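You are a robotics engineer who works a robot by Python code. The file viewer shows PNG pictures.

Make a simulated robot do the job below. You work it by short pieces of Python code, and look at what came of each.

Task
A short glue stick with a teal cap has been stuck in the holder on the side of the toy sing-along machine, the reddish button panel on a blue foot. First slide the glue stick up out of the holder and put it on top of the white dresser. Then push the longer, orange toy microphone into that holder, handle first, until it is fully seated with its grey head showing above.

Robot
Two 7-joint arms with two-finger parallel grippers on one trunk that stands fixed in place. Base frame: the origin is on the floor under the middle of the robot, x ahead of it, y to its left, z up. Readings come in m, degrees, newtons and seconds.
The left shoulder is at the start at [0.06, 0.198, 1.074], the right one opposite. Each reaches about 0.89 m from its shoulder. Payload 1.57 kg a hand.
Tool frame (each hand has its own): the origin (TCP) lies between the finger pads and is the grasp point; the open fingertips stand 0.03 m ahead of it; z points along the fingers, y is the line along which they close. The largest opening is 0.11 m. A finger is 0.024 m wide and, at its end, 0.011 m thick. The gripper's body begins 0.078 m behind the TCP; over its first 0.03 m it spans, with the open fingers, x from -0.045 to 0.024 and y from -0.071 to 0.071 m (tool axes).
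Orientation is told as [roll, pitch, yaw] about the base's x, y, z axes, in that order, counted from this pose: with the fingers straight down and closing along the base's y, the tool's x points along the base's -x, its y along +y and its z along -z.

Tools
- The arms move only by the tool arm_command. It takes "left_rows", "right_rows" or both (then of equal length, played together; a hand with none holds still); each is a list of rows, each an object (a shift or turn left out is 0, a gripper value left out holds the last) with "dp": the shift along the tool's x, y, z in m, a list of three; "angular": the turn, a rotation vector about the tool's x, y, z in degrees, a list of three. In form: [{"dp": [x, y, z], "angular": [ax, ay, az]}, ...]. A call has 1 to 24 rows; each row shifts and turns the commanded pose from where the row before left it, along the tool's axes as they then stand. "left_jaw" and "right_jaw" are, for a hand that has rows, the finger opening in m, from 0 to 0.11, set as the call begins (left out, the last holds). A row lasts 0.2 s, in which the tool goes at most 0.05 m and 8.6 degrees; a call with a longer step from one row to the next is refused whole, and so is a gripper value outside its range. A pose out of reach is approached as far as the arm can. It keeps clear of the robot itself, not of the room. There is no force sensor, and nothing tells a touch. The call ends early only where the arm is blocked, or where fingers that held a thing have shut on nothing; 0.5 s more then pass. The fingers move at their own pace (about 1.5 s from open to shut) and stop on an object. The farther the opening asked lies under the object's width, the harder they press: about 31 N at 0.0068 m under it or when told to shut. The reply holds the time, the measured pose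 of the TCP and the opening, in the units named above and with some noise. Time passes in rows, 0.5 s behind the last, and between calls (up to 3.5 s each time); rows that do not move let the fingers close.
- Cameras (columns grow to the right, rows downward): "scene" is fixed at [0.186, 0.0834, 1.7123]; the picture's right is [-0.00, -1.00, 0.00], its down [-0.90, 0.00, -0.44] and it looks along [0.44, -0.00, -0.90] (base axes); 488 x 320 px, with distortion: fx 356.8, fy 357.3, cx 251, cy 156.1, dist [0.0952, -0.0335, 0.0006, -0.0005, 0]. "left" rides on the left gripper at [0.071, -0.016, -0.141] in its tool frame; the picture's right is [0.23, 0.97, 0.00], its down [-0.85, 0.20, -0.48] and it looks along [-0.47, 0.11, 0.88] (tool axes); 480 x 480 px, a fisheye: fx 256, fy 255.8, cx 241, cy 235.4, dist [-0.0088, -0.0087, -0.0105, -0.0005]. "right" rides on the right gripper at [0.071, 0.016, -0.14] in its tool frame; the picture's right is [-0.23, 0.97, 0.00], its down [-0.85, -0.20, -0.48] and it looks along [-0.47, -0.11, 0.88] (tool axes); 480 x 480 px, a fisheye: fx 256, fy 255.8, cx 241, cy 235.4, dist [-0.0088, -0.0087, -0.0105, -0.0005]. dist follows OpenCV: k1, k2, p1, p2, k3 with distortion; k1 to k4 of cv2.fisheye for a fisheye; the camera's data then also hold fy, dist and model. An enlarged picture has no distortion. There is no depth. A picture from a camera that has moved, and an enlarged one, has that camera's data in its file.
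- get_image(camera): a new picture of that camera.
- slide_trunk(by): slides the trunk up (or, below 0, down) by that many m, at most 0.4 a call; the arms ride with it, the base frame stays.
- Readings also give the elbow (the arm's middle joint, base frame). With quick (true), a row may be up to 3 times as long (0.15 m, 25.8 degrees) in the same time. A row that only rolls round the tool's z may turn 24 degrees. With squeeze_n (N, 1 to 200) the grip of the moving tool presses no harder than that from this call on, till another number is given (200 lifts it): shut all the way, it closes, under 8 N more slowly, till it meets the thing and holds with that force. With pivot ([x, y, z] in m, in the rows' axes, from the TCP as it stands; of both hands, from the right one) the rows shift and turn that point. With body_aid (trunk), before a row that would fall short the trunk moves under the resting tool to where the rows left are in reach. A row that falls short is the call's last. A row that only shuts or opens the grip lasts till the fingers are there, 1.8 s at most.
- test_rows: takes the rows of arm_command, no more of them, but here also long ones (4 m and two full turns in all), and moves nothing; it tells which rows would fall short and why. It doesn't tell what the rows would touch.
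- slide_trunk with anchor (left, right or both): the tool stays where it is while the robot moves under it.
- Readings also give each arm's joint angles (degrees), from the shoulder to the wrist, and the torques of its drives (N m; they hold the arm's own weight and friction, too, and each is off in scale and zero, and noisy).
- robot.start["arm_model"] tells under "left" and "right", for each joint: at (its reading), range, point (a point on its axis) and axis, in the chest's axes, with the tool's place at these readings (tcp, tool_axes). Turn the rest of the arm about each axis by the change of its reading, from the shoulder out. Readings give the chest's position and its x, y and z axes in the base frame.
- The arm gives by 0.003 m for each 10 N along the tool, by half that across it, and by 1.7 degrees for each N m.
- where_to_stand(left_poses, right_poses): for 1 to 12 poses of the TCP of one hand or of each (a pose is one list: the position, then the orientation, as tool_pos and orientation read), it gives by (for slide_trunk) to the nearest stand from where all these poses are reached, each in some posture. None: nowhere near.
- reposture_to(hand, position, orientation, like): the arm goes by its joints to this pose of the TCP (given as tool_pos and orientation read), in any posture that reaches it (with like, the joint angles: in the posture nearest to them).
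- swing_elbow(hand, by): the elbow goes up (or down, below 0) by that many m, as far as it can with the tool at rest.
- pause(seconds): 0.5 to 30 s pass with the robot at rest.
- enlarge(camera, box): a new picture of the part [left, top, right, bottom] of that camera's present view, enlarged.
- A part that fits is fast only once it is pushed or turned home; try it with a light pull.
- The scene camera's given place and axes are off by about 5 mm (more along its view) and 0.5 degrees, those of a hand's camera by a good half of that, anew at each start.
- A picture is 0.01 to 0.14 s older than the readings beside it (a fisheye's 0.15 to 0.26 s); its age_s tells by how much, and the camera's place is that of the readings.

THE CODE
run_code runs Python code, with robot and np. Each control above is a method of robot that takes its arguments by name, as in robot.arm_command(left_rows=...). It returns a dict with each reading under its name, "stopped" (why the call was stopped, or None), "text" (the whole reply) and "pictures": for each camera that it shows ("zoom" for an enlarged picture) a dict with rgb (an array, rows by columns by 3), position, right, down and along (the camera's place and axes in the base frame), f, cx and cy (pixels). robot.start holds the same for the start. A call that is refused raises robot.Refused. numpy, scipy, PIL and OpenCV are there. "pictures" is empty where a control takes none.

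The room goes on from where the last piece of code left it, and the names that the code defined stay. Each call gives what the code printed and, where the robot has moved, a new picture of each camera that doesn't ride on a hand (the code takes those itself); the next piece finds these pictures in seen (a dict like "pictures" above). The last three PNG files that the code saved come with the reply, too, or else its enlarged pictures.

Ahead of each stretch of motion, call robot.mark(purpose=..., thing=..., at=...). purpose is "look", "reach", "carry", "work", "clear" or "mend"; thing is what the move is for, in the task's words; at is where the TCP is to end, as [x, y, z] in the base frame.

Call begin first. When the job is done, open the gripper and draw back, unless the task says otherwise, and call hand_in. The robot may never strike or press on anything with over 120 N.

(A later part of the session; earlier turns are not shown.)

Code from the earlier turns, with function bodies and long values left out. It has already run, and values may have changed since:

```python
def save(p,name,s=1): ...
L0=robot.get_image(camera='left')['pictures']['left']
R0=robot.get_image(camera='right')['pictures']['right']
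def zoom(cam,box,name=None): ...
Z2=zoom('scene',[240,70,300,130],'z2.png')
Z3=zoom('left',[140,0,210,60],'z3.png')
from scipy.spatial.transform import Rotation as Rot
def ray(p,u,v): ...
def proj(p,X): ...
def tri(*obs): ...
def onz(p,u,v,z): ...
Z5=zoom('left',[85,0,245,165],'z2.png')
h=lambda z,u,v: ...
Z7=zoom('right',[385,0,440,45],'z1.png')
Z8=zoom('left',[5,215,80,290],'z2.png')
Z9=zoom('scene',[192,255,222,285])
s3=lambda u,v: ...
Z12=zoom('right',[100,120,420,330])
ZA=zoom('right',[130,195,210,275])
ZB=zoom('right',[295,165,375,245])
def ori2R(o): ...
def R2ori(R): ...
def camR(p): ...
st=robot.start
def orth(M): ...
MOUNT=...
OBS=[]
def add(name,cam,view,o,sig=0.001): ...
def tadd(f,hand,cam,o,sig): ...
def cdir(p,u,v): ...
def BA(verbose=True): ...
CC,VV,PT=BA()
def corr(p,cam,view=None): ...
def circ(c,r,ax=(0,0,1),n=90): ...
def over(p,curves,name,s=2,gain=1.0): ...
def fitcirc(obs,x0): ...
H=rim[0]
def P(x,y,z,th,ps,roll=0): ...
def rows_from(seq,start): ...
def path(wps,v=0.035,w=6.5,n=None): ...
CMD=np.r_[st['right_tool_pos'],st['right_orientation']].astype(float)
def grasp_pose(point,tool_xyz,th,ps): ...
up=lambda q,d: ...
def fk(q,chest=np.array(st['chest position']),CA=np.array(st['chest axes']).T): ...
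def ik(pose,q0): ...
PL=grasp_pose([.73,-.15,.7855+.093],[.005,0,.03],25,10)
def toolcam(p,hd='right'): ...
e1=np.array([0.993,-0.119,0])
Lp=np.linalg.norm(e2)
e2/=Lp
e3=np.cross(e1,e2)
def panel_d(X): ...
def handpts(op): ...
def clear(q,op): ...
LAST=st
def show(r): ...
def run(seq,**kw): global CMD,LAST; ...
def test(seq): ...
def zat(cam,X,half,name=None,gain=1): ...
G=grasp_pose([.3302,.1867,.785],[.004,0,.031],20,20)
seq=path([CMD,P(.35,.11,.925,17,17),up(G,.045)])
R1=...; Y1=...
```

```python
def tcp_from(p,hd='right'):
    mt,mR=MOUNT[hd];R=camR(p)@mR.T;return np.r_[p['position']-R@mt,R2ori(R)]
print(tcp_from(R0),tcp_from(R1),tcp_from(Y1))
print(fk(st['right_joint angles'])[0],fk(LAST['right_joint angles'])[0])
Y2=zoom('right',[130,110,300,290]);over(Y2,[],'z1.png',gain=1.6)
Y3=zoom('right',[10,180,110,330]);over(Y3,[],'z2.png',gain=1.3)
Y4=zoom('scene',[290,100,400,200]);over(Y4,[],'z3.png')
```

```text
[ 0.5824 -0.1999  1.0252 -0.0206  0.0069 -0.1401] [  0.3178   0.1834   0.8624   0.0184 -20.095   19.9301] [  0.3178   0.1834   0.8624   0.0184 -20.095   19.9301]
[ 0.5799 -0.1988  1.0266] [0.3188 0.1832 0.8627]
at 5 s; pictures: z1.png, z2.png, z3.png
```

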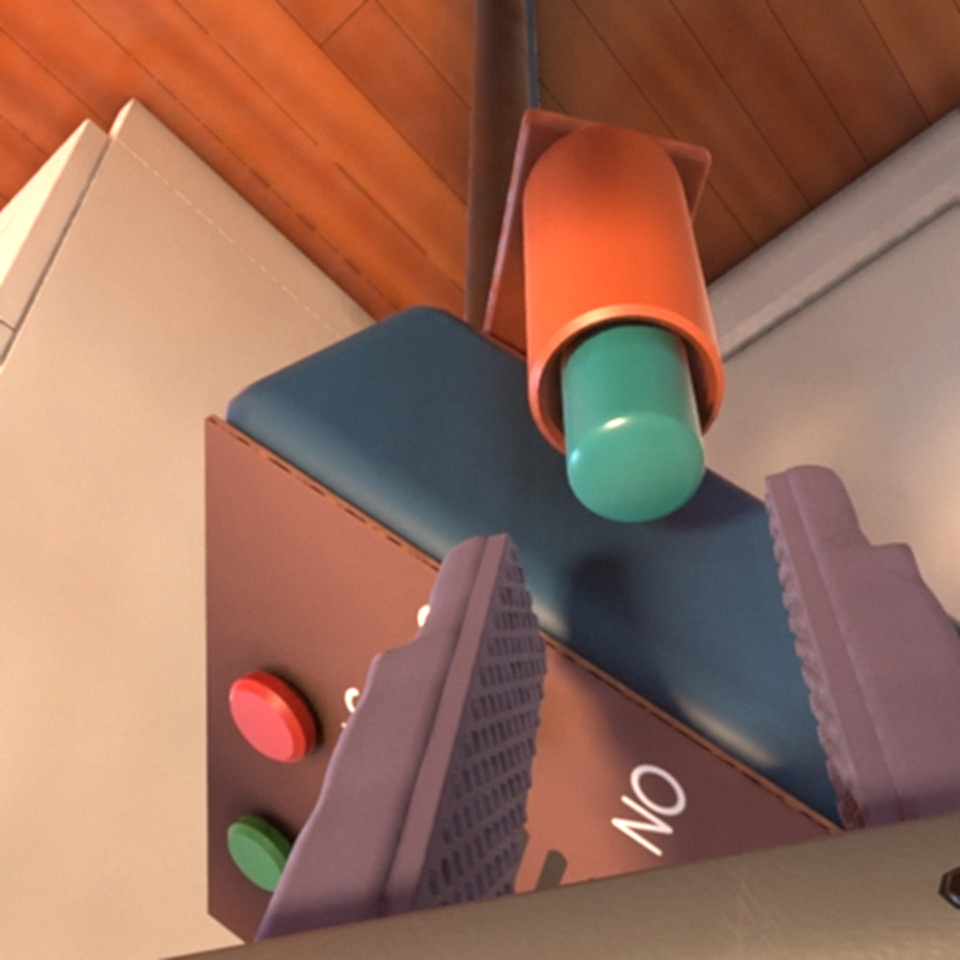

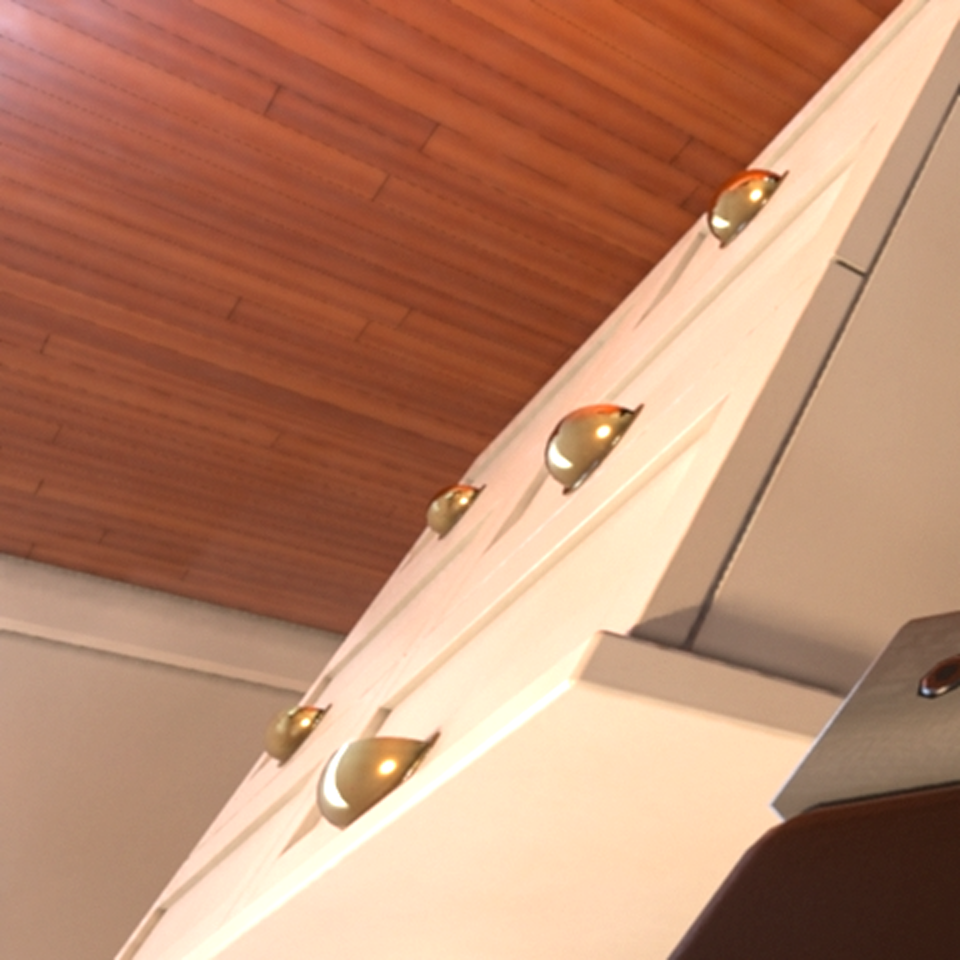

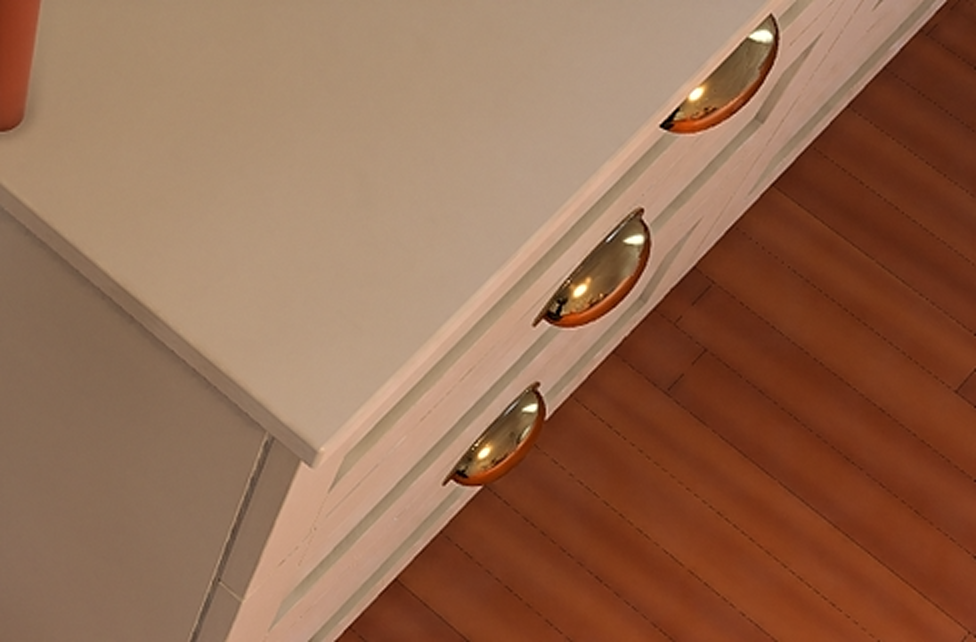

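```python
print(tcp_from(Y2),tcp_from(Y3))
OBS[:]=[o for o in OBS if o[0] not in('dc',)]
add('dc','scene','scene0',h(Y4,317,452),0.001);add('dc','right','right1',h(Y3,574,680),0.003);add('dc','left','left0',h(Z5,357,706),0.003);add('dc','right','right0',h(Z12,538,320),0.004)
add('dcl','scene','scene0',h(Y4,314,467),0.001);add('dcl','right','right1',h(Y3,601,631),0.002)
add('h2','scene','scene0',h(Y4,534,326),0.0006);add('h2','right','right1',h(Y3,643,403),0.0015);add('h2','right','right0',h(Z12,355,484),0.002)
add('h3','scene','scene0',h(Y4,444,486),0.0006);add('h3','right','right1',h(Y3,787,171),0.0015);add('h3','right','right0',h(Z12,365,420),0.002)
add('dfc','right','right1',h(Y2,88,119),0.002)
add('stop','right','right1',h(Y2,268,720),0.002);add('play','right','right1',h(Y2,256,857),0.003);add('cnl','right','right1',h(Y2,206,420),0.003)
add('p1','scene','scene0',h(Z9,651,572),0.0005);add('p1','right','right1',h(Y2,525,108),0.003)
add('p2','scene','scene0',h(Z9,294,530),0.0005);add('p2','right','right1',h(Y2,713,149),0.003)
CC,VV,PT=BA()
c9=corr(Z9,'scene');c7=corr(Z7,'right','right0');c3=corr(Z3,'left','left0');d2=corr(Y2,'right','right1')
rimobs=lambda:[h(corr(Z9,'scene'),*q) for q in [(258,310),(430,134),(588,290),(425,476),(300,420),(540,420),(310,185),(540,180)]]+[h(corr(Z7,'right','right0'),*q) for q in [(375,262),(405,311),(395,182),(440,116),(485,88),(470,270)]]+[h(corr(Y2,'right','right1'),*q) for q in [(529,395),(630,305),(725,380),(545,433),(710,428),(560,332),(700,332)]]
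rim=fitcirc(rimobs(),[.33,.186,.77,.019]);print(rim);H=rim[0];print(VV)
cur=[circ(H[:3],H[3]),circ([H[0],H[1],.803],0.0125),circ([H[0],H[1],0.703],H[3])]
over(d2,cur,'z1.png',gain=1.4)
```

```text
[  0.3178   0.1834   0.8624   0.0184 -20.095   19.9301] [  0.3178   0.1834   0.8624   0.0184 -20.095   19.9301]
scene [4.4734 0.4519 1.4251] [ 0.0026  0.4514 -0.2098] sd [1.4151 2.0864 1.6503]
left [-0.9414 -2.3712  2.4049] [-0.0431 -0.0333  0.0316] sd [0.256  0.6251 1.0992]
right [-1.5636  1.5997 -7.4502] [ 0.0582 -0.1257 -0.0194] sd [0.2375 0.6348 1.1089]
tf [ 0.0115  0.0557  0.0302  0.0227 -0.0866  0.0458  0.0251  0.0243  0.0064
 -0.1106]
cap [0.3295 0.1866 0.8033] [0.9404 0.6828 1.5884]
cfl [0.5528 0.0782 0.7641] [1.9898 1.5933 4.3843]
cfu [0.5713 0.2225 0.867 ] [1.5411 1.3803 2.7791]
cnl [0.3558 0.1028 0.7623] [1.3032 0.8789 2.0351]
cnu [0.373  0.2453 0.8706] [1.3071 1.1839 3.2234]
dc [ 0.5916 -0.1177  0.7948] [1.3163 1.1256 2.0224]
dcl [ 0.5925 -0.1188  0.7761] [1.6695 1.2748 2.1378]
dfc [ 0.6064 -0.1189  0.0678] [3.4896 2.0784 7.8619]
f1 [0.3158 0.3523 0.0058] [ 4.2716  4.3448 15.7742]
f2 [0.3678 0.012  0.0272] [ 4.3835  4.1516 23.0321]
f3 [0.6771 0.1988 0.0114] [ 5.0588  4.1062 16.8875]
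gl [0.44   0.2184 0.858 ] [0.8308 0.6283 1.4366]
h2 [ 0.7971 -0.3115  0.5126] [2.5126 1.8196 3.5168]
h3 [ 0.7956 -0.3116  0.2772] [3.3501 2.2713 5.2492]
head [0.7668 0.0172 0.9342] [1.4313 0.7879 1.8723]
p1 [0.3105 0.1669 0.7009] [1.519  0.8307 4.81  ]
p2 [0.3155 0.211  0.7009] [1.5049 1.0173 4.6139]
play [0.4867 0.1041 0.7841] [0.9415 0.6374 1.4359]
rl [0.4999 0.2111 0.8575] [0.8418 0.6271 1.4373]
stop [0.4262 0.1114 0.7847] [0.9321 0.6011 1.345 ]
yl [0.4699 0.2146 0.8581] [0.8322 0.6215 1.4291]
[(('t--', 'left', 'left'), 2.4)] 25.323272114491054
(array([0.3302, 0.1872, 0.7797, 0.0189]), np.float64(0.0009097714402100075))
{'left0': array([ 0.0002,  0.0003, -0.0001, -0.0003,  0.0003,  0.0004]), 'right0': array([-0.0004,  0.0001,  0.0001,  0.0007,  0.0001, -0.0002]), 'right1': array([ 0.0001, -0.0003, -0.    , -0.0003,  0.0002, -0.0002])}
at 5 s; pictures: z1.png
```

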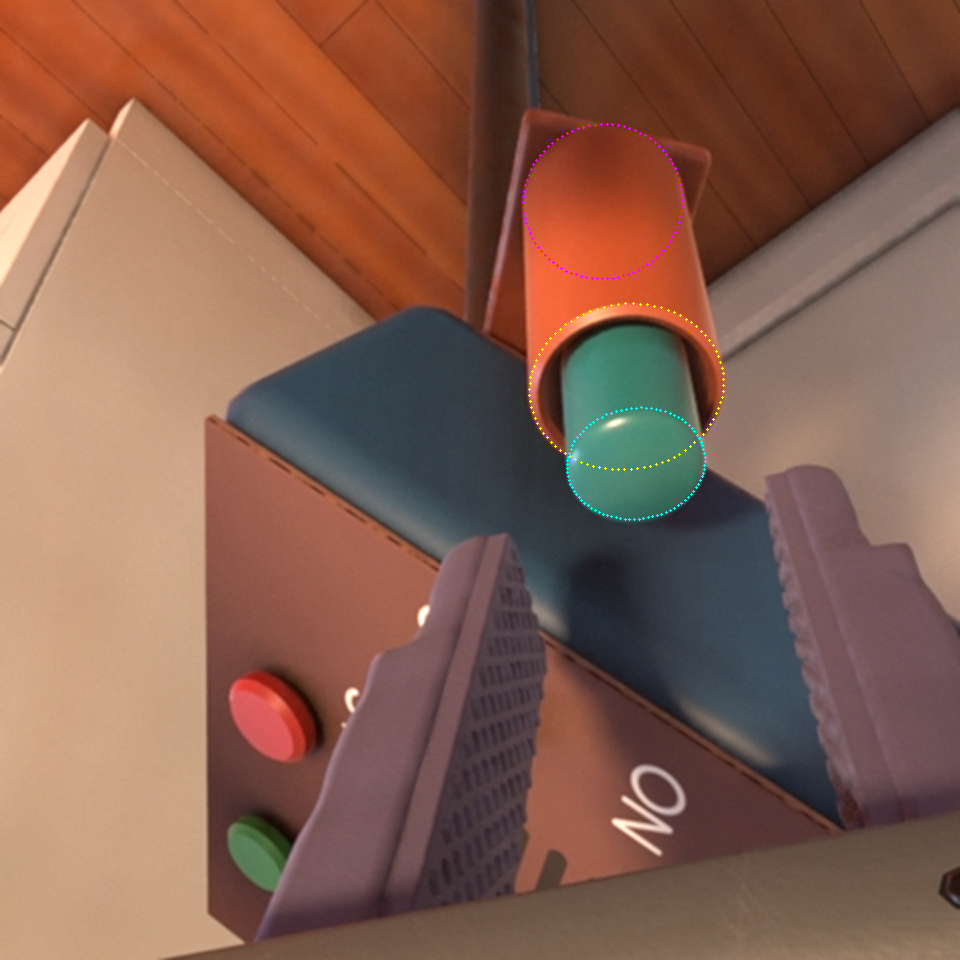

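```python
def sync(p=None):
    global CMD
    if p is None: p=robot.get_image(camera='right')['pictures']['right']
    a=tcp_from(p);print('pic tcp',a,'reading',LAST['right_tool_pos'],LAST['right_orientation'],'cmd',CMD);return a
CMD=np.array([0.3187,0.1835,0.8622,0,-20.1,20.0])
G=grasp_pose([H[0],H[1],.7865],[.004,0,.031],20,20)
seq=path([CMD,up(G,.025),G],v=0.015)
r=run(seq)
R2=robot.get_image(camera='right')['pictures']['right'];a=sync(R2)
Y5=zoom('right',[180,130,310,280])
cur=[circ(H[:3],H[3]),circ([H[0],H[1],.803],0.0125),circ([H[0],H[1],0.703],H[3])]
over(corr(Y5,'right'),cur,'z1.png',gain=1.4)
Y6=zoom('left',[140,0,210,60]);over(Y6,[],'z2.png',gain=1.4)
```

```text
stopped None t 6.0 pos [0.3263, 0.186, 0.8159] ori [-0.1, -20.1, 20.1] open 0.0399 
 q [-61.3, 50.3, -1.1, 116.3, -57.4, 26.3, 91.9] tq [-2.4, -17.13, -0.52, -4.79, -0.23, -0.18, -0.16] elbow [0.185, -0.0427, 1.3103] chest [0.0025, 0.0011, 1.0743] 
 cmd [  0.3238   0.1848   0.817    0.     -20.      20.    ]
pic tcp [  0.3241   0.1862   0.8174  -0.067  -20.1354  19.9551] reading [0.3263, 0.186, 0.8159] [-0.1, -20.1, 20.1] cmd [  0.3238   0.1848   0.817    0.     -20.      20.    ]
at 6 s; pictures: scene, z1.png, z2.png
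```

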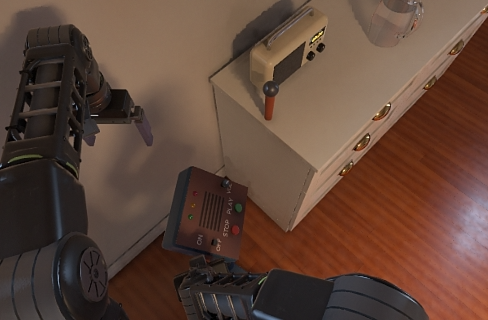

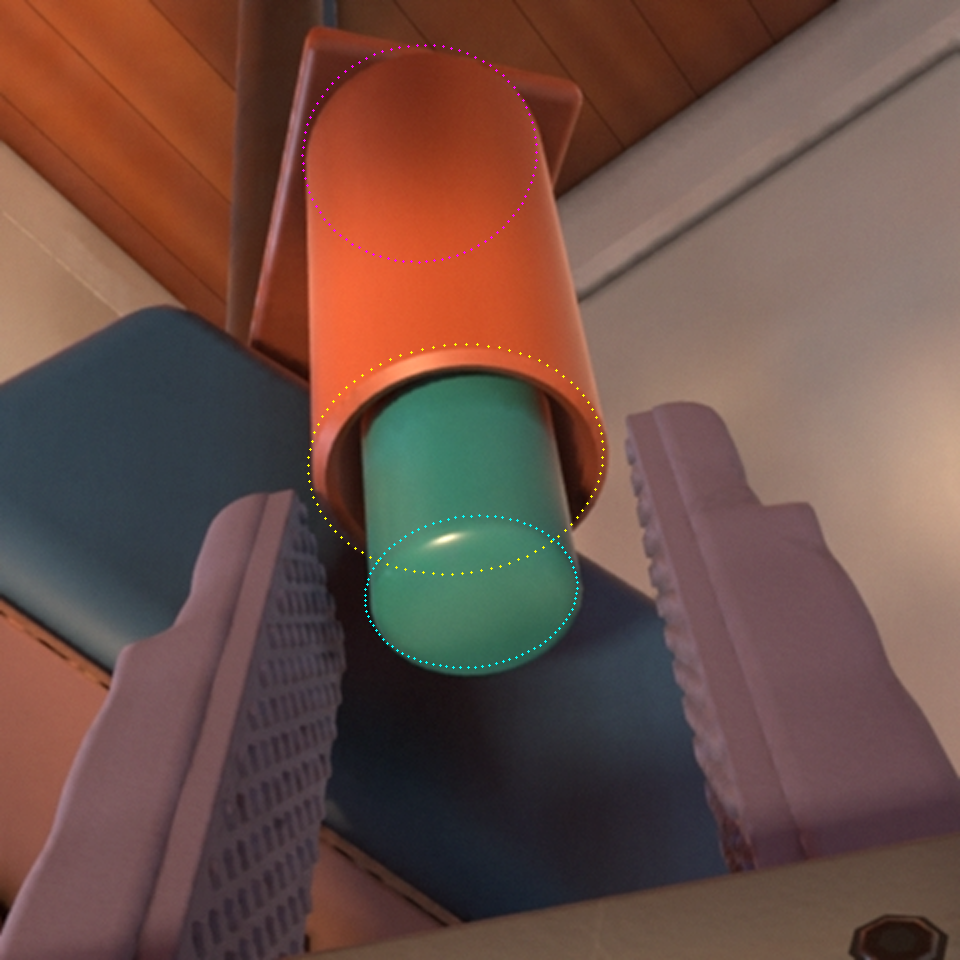

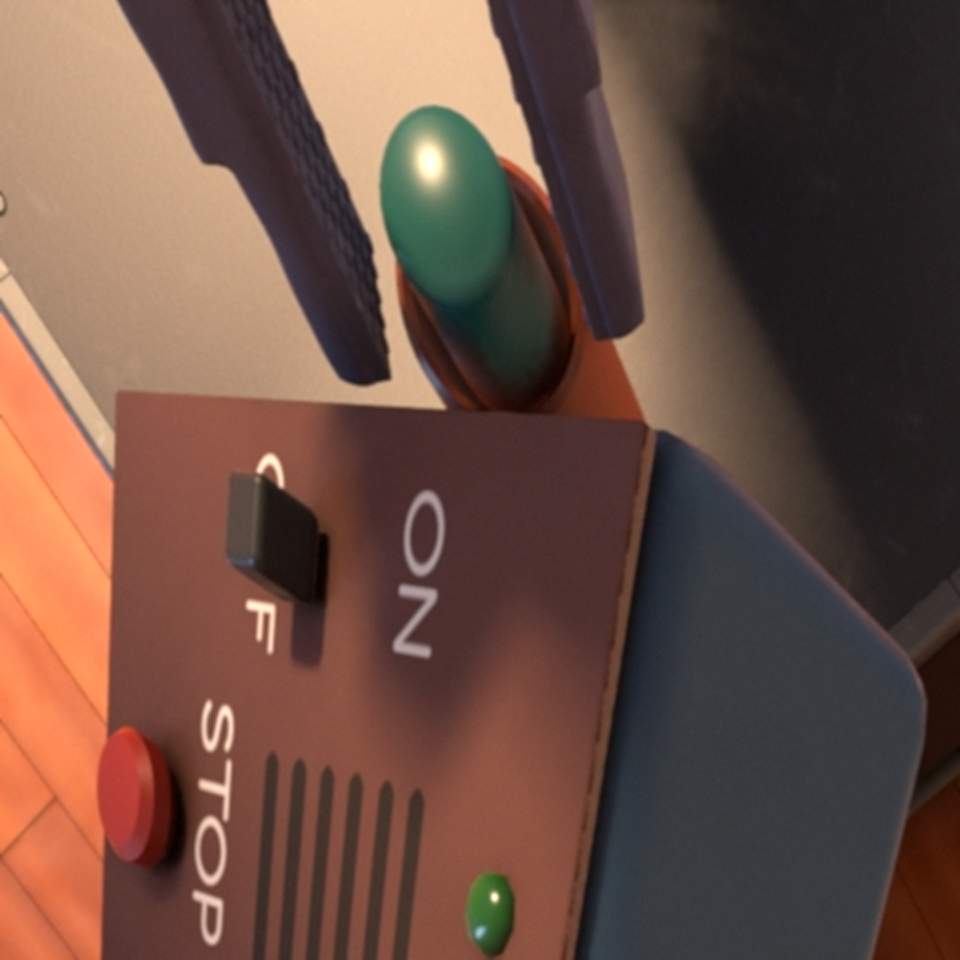

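```python
def tshift(q,d):
    q=q.copy();q[:3]+=ori2R(q[3:])@np.array(d);return q
r=run([tshift(CMD,[0,-.0007,0])]*4,right_jaw=0.0)
Y7=zoom('right',[180,130,310,280]);aG=sync(Y7);over(corr(Y7,'right'),cur,'z1.png',gain=1.4)
G=CMD.copy()
robot.mark(purpose='work',thing='glue stick',at=up(G,.095)[:3].tolist())
r=run(path([CMD,up(G,.025)],v=0.008))
Y8=zoom('right',[180,130,310,280]);sync(Y8);over(corr(Y8,'right'),cur,'z2.png',gain=1.4)
Y9=zoom('left',[140,0,210,60]);over(Y9,[],'z3.png',gain=1.4)
```

```text
stopped None t 7.4 pos [0.3262, 0.186, 0.8163] ori [-0.1, -20.1, 20.1] open 0.0232 
 q [-61.2, 50.2, -1.0, 116.3, -57.3, 26.4, 91.7] tq [-1.97, -16.89, -0.29, -4.97, -0.2, -0.12, -0.16] elbow [0.1892, -0.0422, 1.3094] chest [0.0025, 0.0011, 1.0743] 
 cmd [  0.324    0.1842   0.817    0.     -20.      20.    ]
pic tcp [  0.324    0.1861   0.8177  -0.0813 -20.0741  19.9631] reading [0.3262, 0.186, 0.8163] [-0.1, -20.1, 20.1] cmd [  0.324    0.1842   0.817    0.     -20.      20.    ]
stopped None t 9.0 pos [0.3262, 0.1849, 0.8418] ori [-0.1, -20.1, 20.1] open 0.0232 
 q [-59.4, 46.6, 1.4, 116.6, -54.4, 29.7, 87.8] tq [-1.62, -16.0, 0.58, -5.69, -0.16, -0.02, -0.03] elbow [0.1875, -0.0626, 1.319] chest [0.0026, 0.001, 1.0743] 
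 cmd [  0.324    0.1842   0.842    0.     -20.      20.    ]
pic tcp [  0.3258   0.1841   0.8419  -0.0827 -20.0546  19.9617] reading [0.3262, 0.1849, 0.8418] [-0.1, -20.1, 20.1] cmd [  0.324    0.1842   0.842    0.     -20.      20.    ]
at 9 s; pictures: scene, z1.png, z2.png, z3.png
```

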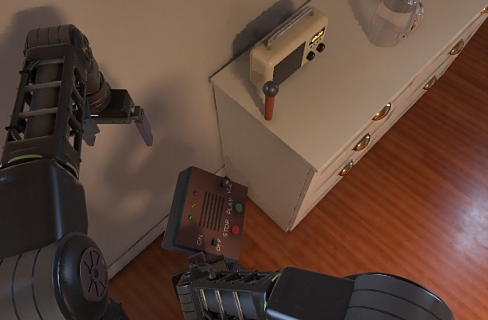

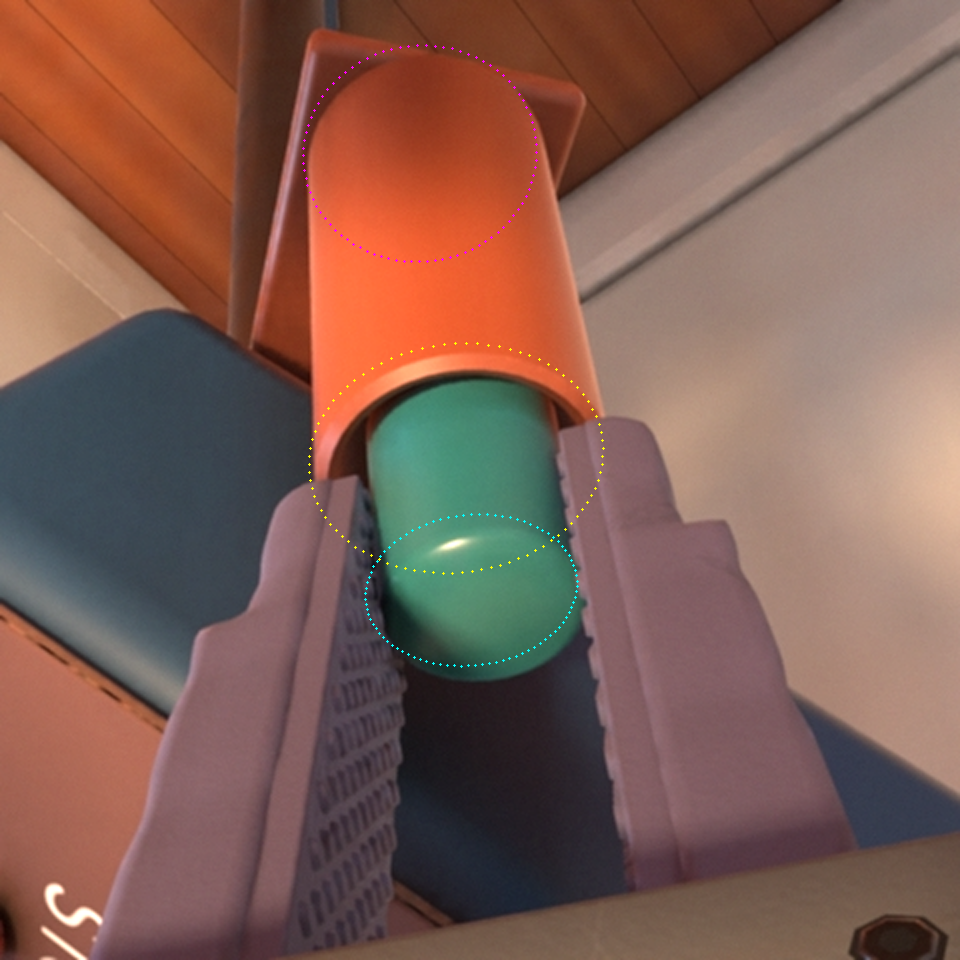

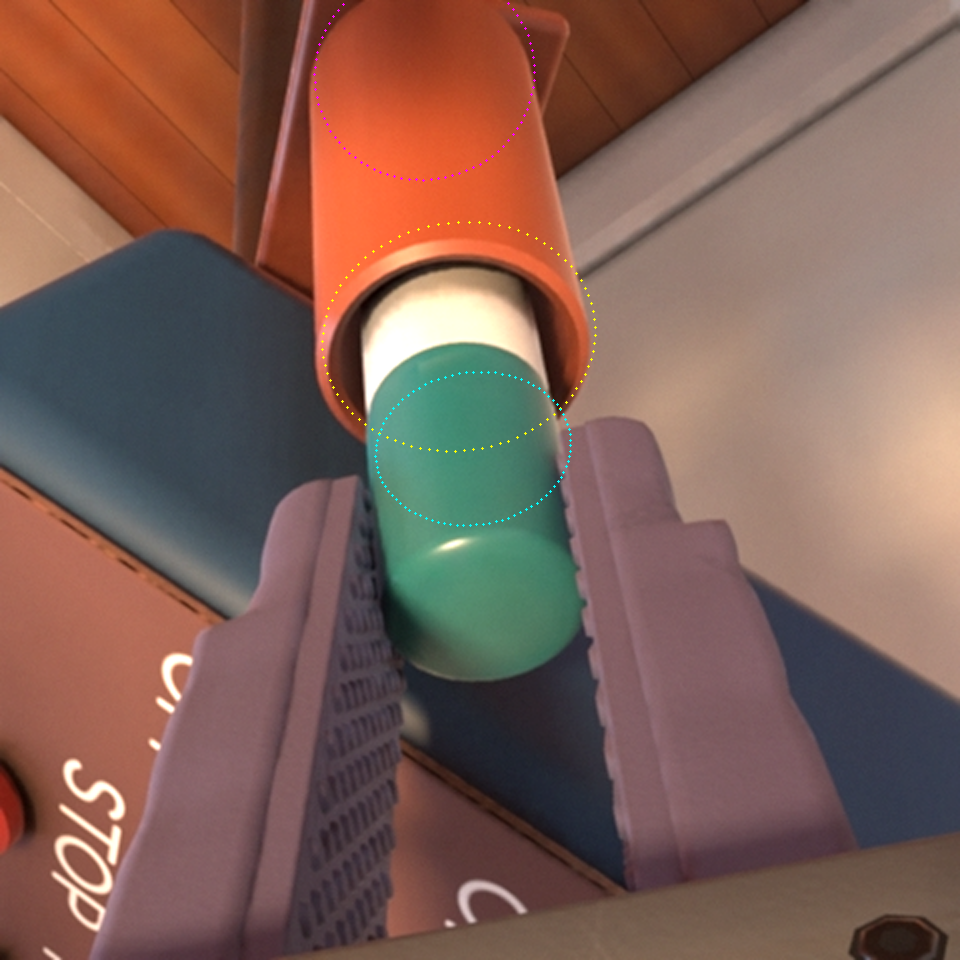

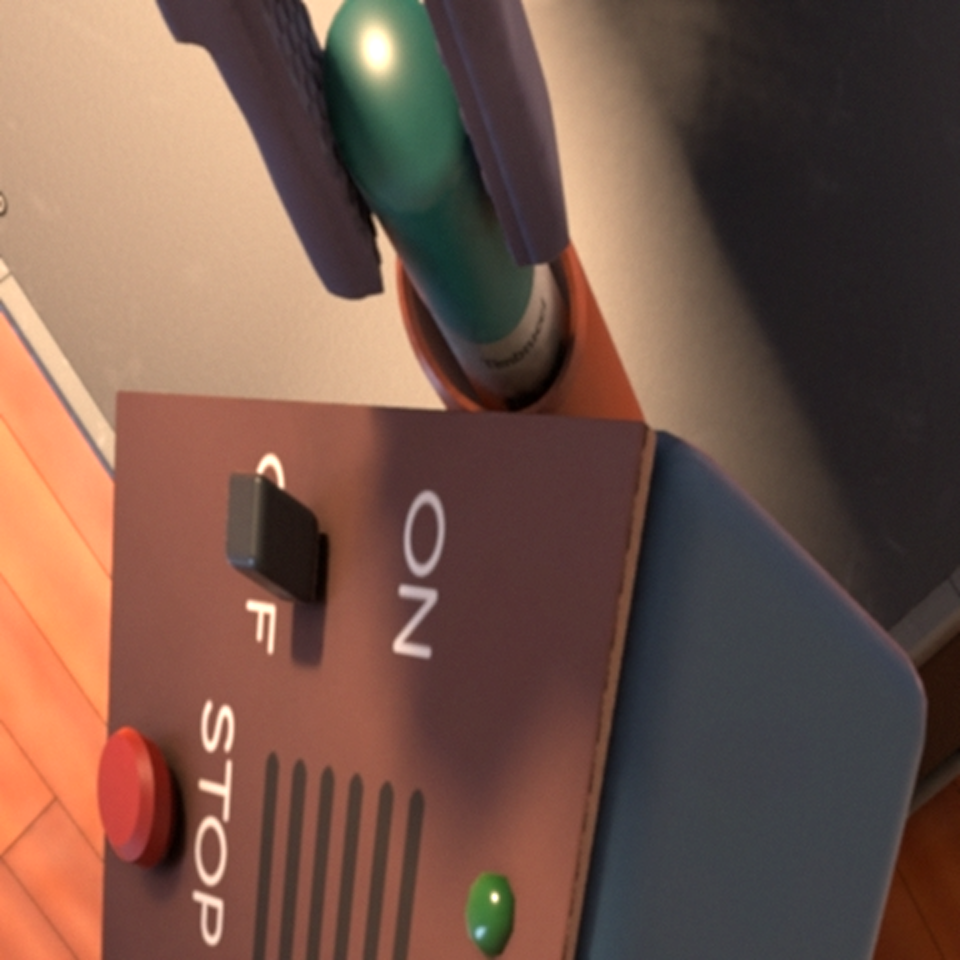

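```python
r=run(path([CMD,up(G,.105)],v=0.018))
Y10=zoom('right',[180,110,300,260]);sync(Y10);over(corr(Y10,'right'),cur[:1],'z1.png',gain=1.4)
Y11=zoom('left',[110,0,210,70]);over(Y11,[],'z2.png',gain=1.4)
Y12=zoom('left',[160,0,200,25]);over(Y12,[],'z3.png',gain=2)
```

```text
stopped None t 10.7 pos [0.3253, 0.185, 0.9225] ori [-0.2, -20.1, 20.2] open 0.0232 
 q [-55.6, 36.4, 8.2, 114.9, -45.0, 40.7, 76.6] tq [-1.91, -14.71, 0.86, -6.12, -0.17, -0.22, -0.12] elbow [0.1758, -0.107, 1.3485] chest [0.0025, 0.001, 1.0743] 
 cmd [  0.324    0.1842   0.922    0.     -20.      20.    ]
pic tcp [  0.3254   0.1851   0.9224   0.0304 -20.0835  19.9764] reading [0.3253, 0.185, 0.9225] [-0.2, -20.1, 20.2] cmd [  0.324    0.1842   0.922    0.     -20.      20.    ]
at 11 s; pictures: scene, z1.png, z2.png, z3.png
```

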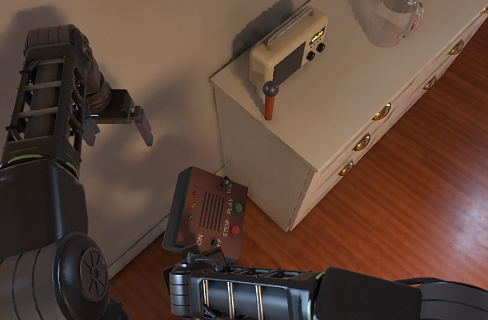

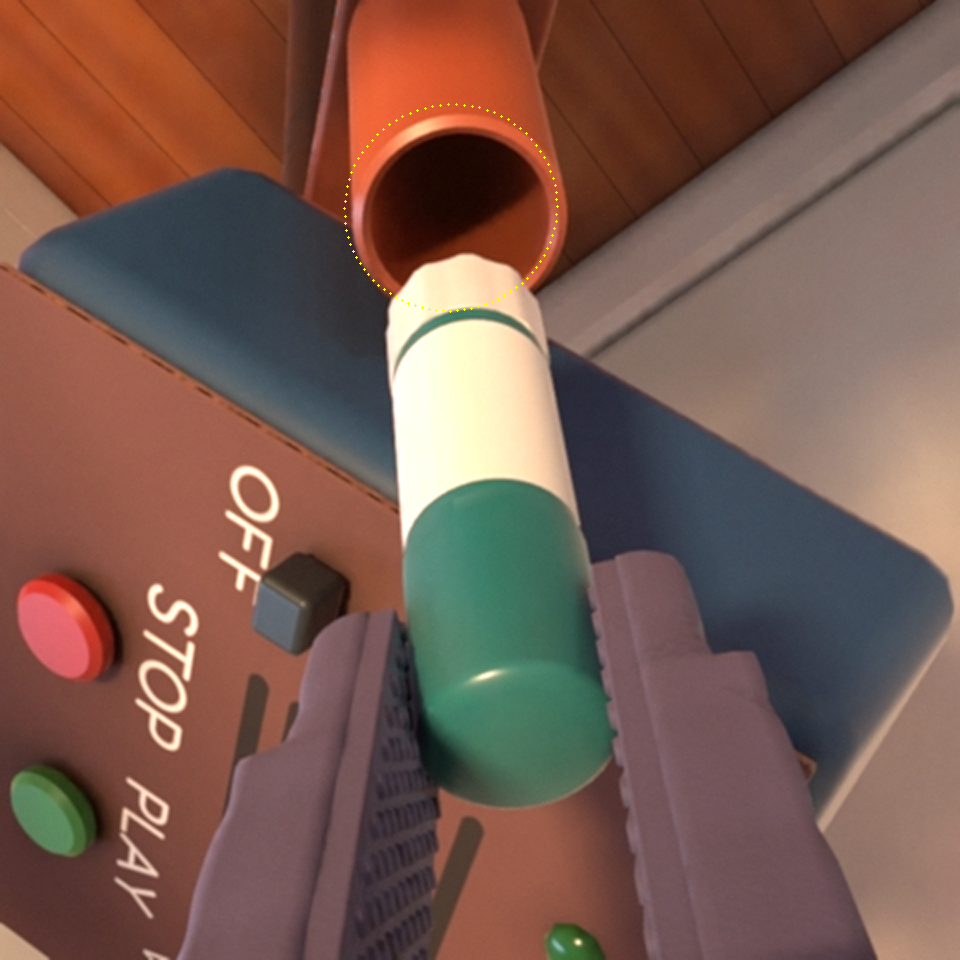

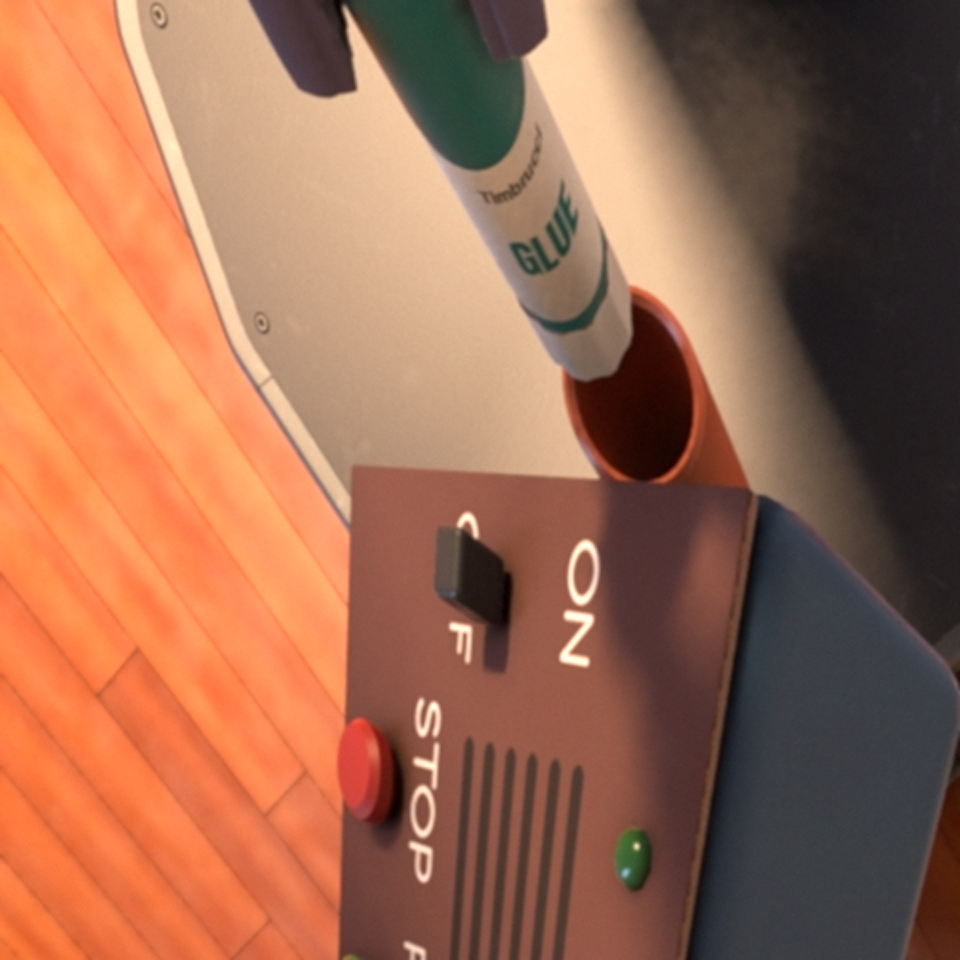

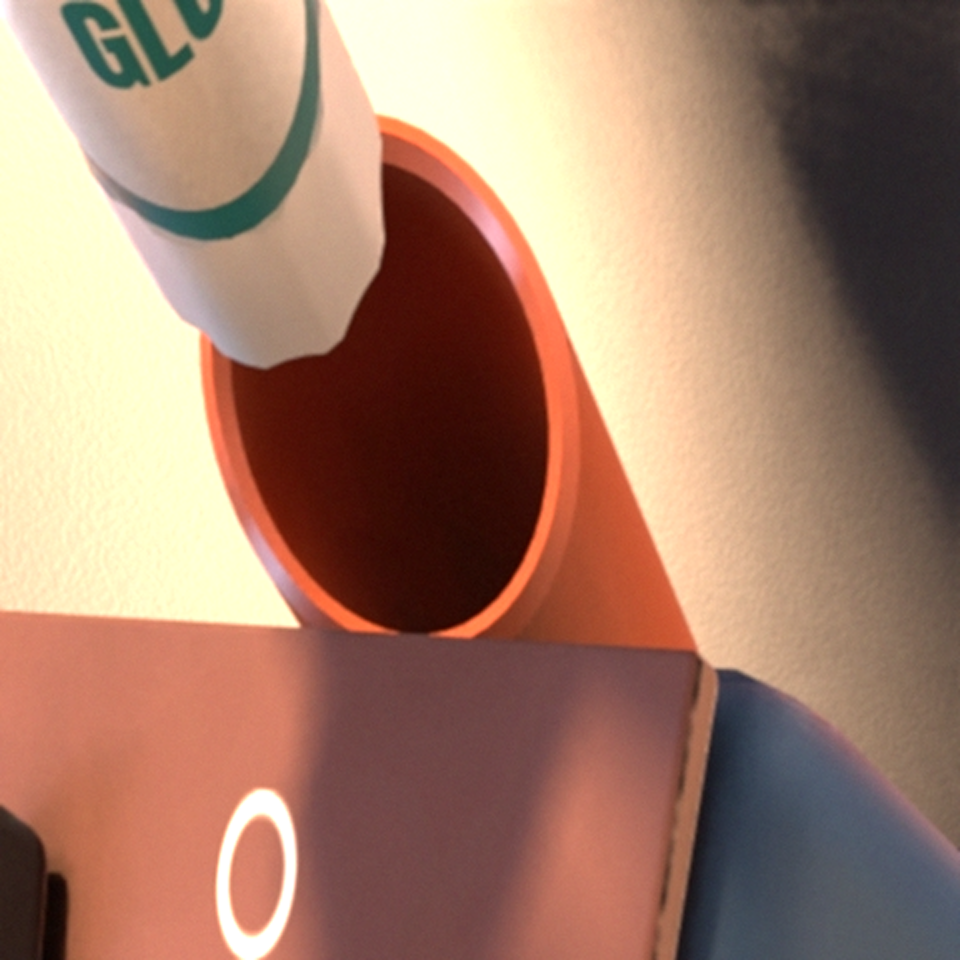

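```python
e10=corr(Y10,'right');e12=corr(Y12,'left');e11=corr(Y11,'left')
print(tcp_from(Y12,'left'),tcp_from(L0,'left'))
print('rim',fitcirc([h(e10,*q) for q in [(352,220),(458,113),(567,210),(385,290),(545,277),(385,140),(540,143)]]+[h(e12,*q) for q in [(200,350),(385,116),(580,430),(500,625),(250,545),(520,230)]],[.33,.186,.78,.019]))
print('rim in',fitcirc([h(e10,*q) for q in [(370,222),(460,133),(550,210),(395,277),(525,270)]]+[h(e12,*q) for q in [(233,380),(390,163),(549,430),(420,632),(280,540),(490,250)]],[.33,.186,.78,.019]))
print('foot',fitcirc([h(e10,*q) for q in [(387,330),(412,272),(467,254),(520,272),(543,315)]]+[h(e12,*q) for q in [(178,314),(266,369),(340,345),(385,240)]],[.33,.186,.81,.0125]))
print('capedge',fitcirc([h(e10,*q) for q in [(405,550),(440,497),(497,479),(550,492),(580,527)]]+[h(e11,*q) for q in [(437,150),(480,171),(515,145),(525,95)]],[.33,.186,.87,.0125]))
```

```text
[0.5588 0.3501 1.052  0.0059 0.1885 0.0893] [ 0.5591  0.3502  1.0528 -0.0207  0.1466  0.0541]
rim (array([0.3304, 0.1879, 0.7829, 0.0188]), np.float64(0.0010830811728860835))
rim in (array([0.3309, 0.1879, 0.7822, 0.0157]), np.float64(0.0011864588697519836))
foot (array([0.3317, 0.187 , 0.8169, 0.0129]), np.float64(0.0008665298741527706))
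capedge (array([0.3321, 0.1872, 0.8745, 0.0123]), np.float64(0.0008160252244034365))
at 11 s; pictures: none, as the robot has not moved
```

```python
PL=P(.715,-.15,.9025,20,8)
seq=path([CMD,P(.35,.10,.965,20,19),P(.66,-.12,.958,20,9),up(PL,.018)])
print(min(panel_d(np.array([q[:3]+[.006,.002,-.107]]))[0] for q in seq))
if test(seq):
    robot.mark(purpose='carry',thing='glue stick',at=PL[:3].tolist())
    r=run(seq)
    R3=robot.get_image(camera='right')['pictures']['right'];sync(R3);save(R3,'z1.png',2)
    Y13=zat('left',[.72,-.15,.85],30,'z2.png',gain=1.2)
    Y14=zat('scene',[.72,-.15,.85],25,'z3.png',gain=1.2)
```

```text
0.033430887060463876
18 every row is in reach
stopped None t 14.8 pos [0.7191, -0.1479, 0.918] ori [-0.1, -19.9, 8.1] open 0.0232 
 q [-4.4, 50.1, 3.2, 65.4, -27.9, 48.9, 10.1] tq [-6.53, -21.94, 1.33, -6.41, -0.12, -0.8, -0.13] elbow [0.3199, -0.2377, 1.2383] chest [0.0035, 0.0006, 1.0734] 
 cmd [  0.715   -0.15     0.9205   0.     -20.       8.    ]
pic tcp [  0.7188  -0.1486   0.9185  -0.0648 -19.9763   7.9913] reading [0.7191, -0.1479, 0.918] [-0.1, -19.9, 8.1] cmd [  0.715   -0.15     0.9205   0.     -20.       8.    ]
at 15 s; pictures: scene, z1.png, z2.png, z3.png
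```

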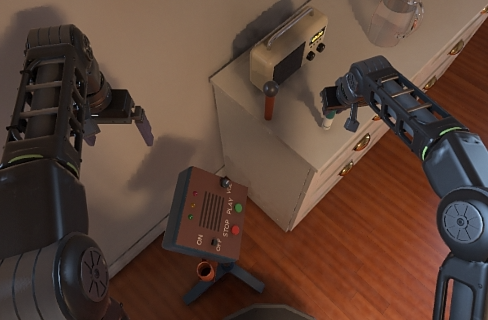

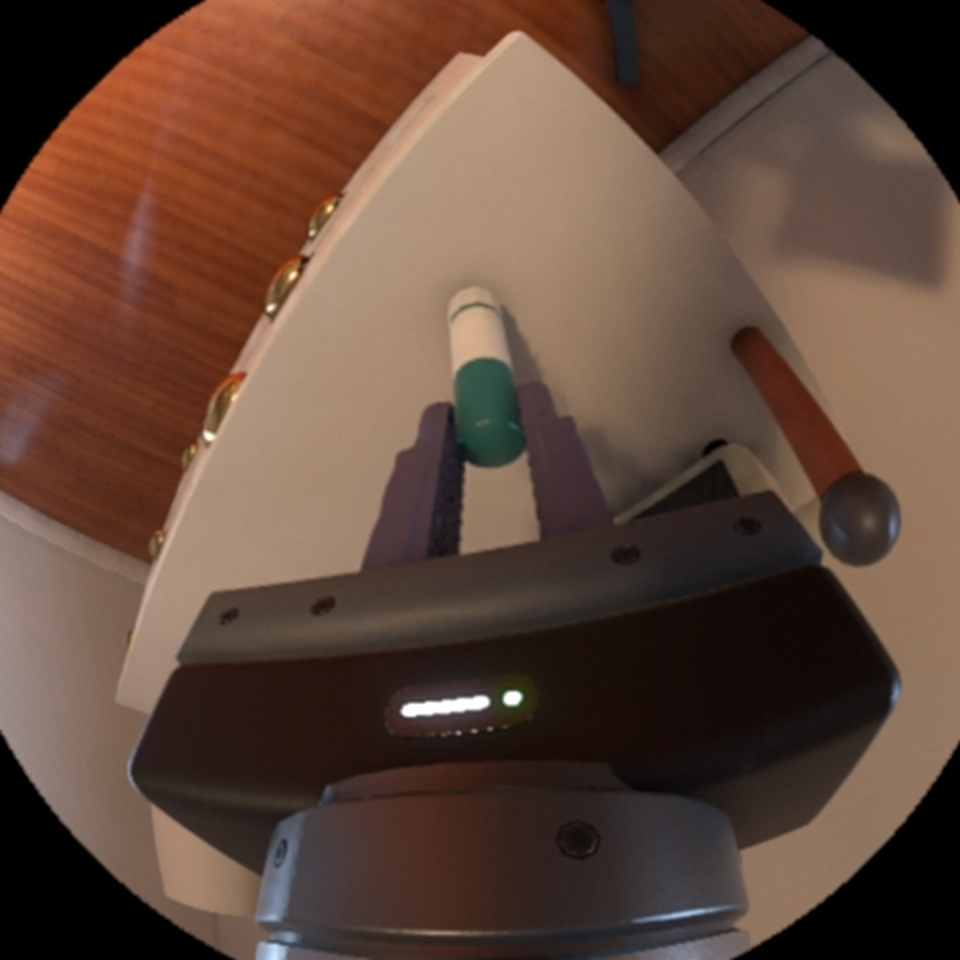

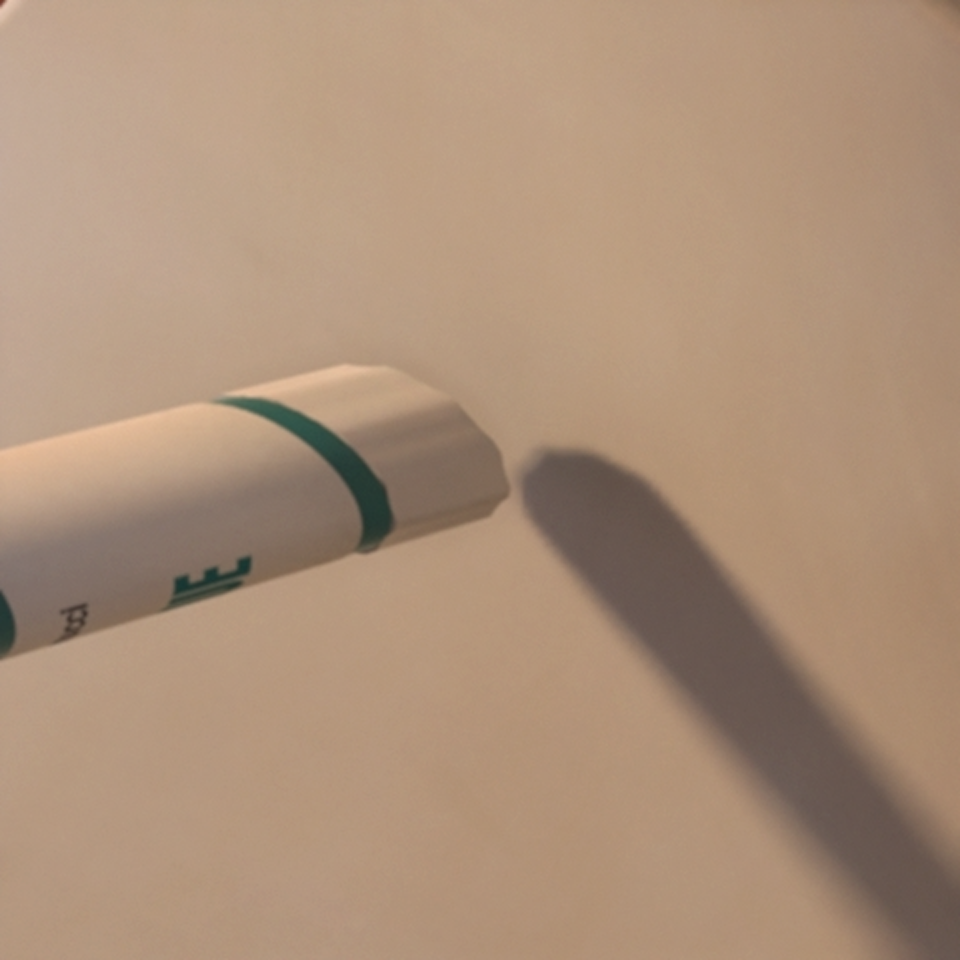

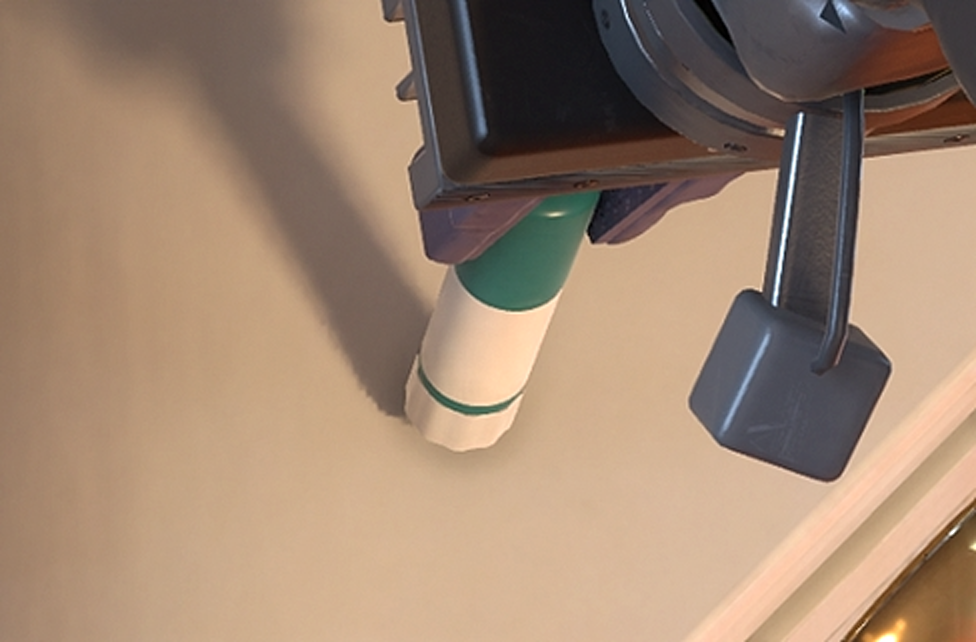

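```python
e13=corr(Y13,'left');e14=corr(Y14,'scene')
print('foot',fitcirc([h(e13,*q) for q in [(345,364),(388,366),(447,396),(496,447),(510,490)]]+[h(e14,*q) for q in [(404,412),(428,441),(458,451),(490,445),(513,425)]],[.72,-.15,.81,.0125]))
print('capedge',onz(*h(e14,520,310),0.87))
Y15=zoom('right',[345,140,470,295]);over(Y15,[],'z1.png',gain=1.5)
Y16=zoom('scene',[192,255,222,285]);over(Y16,[],'z2.png',gain=1.6)
Y17=zoom('scene',[245,77,295,124]);over(Y17,[],'z3.png',gain=1.5)
print('mic base',fitcirc([(corr(Z2,'scene'),*q) for q in [(213,255),(233,269.5),(254,256)]]+[h(corr(Z8,'left','left0'),*q) for q in [(797,257),(835,272),(851,300)]],[.767,.017,.8,.011]))
```

```text
foot (array([ 0.7252, -0.1491,  0.8102,  0.0129]), np.float64(0.00036760390955246566))
capedge [ 0.7126 -0.1493  0.87  ]
mic base (array([0.7659, 0.0175, 0.7958, 0.0117]), np.float64(0.00013533832511310878))
at 15 s; pictures: z1.png, z2.png, z3.png
```

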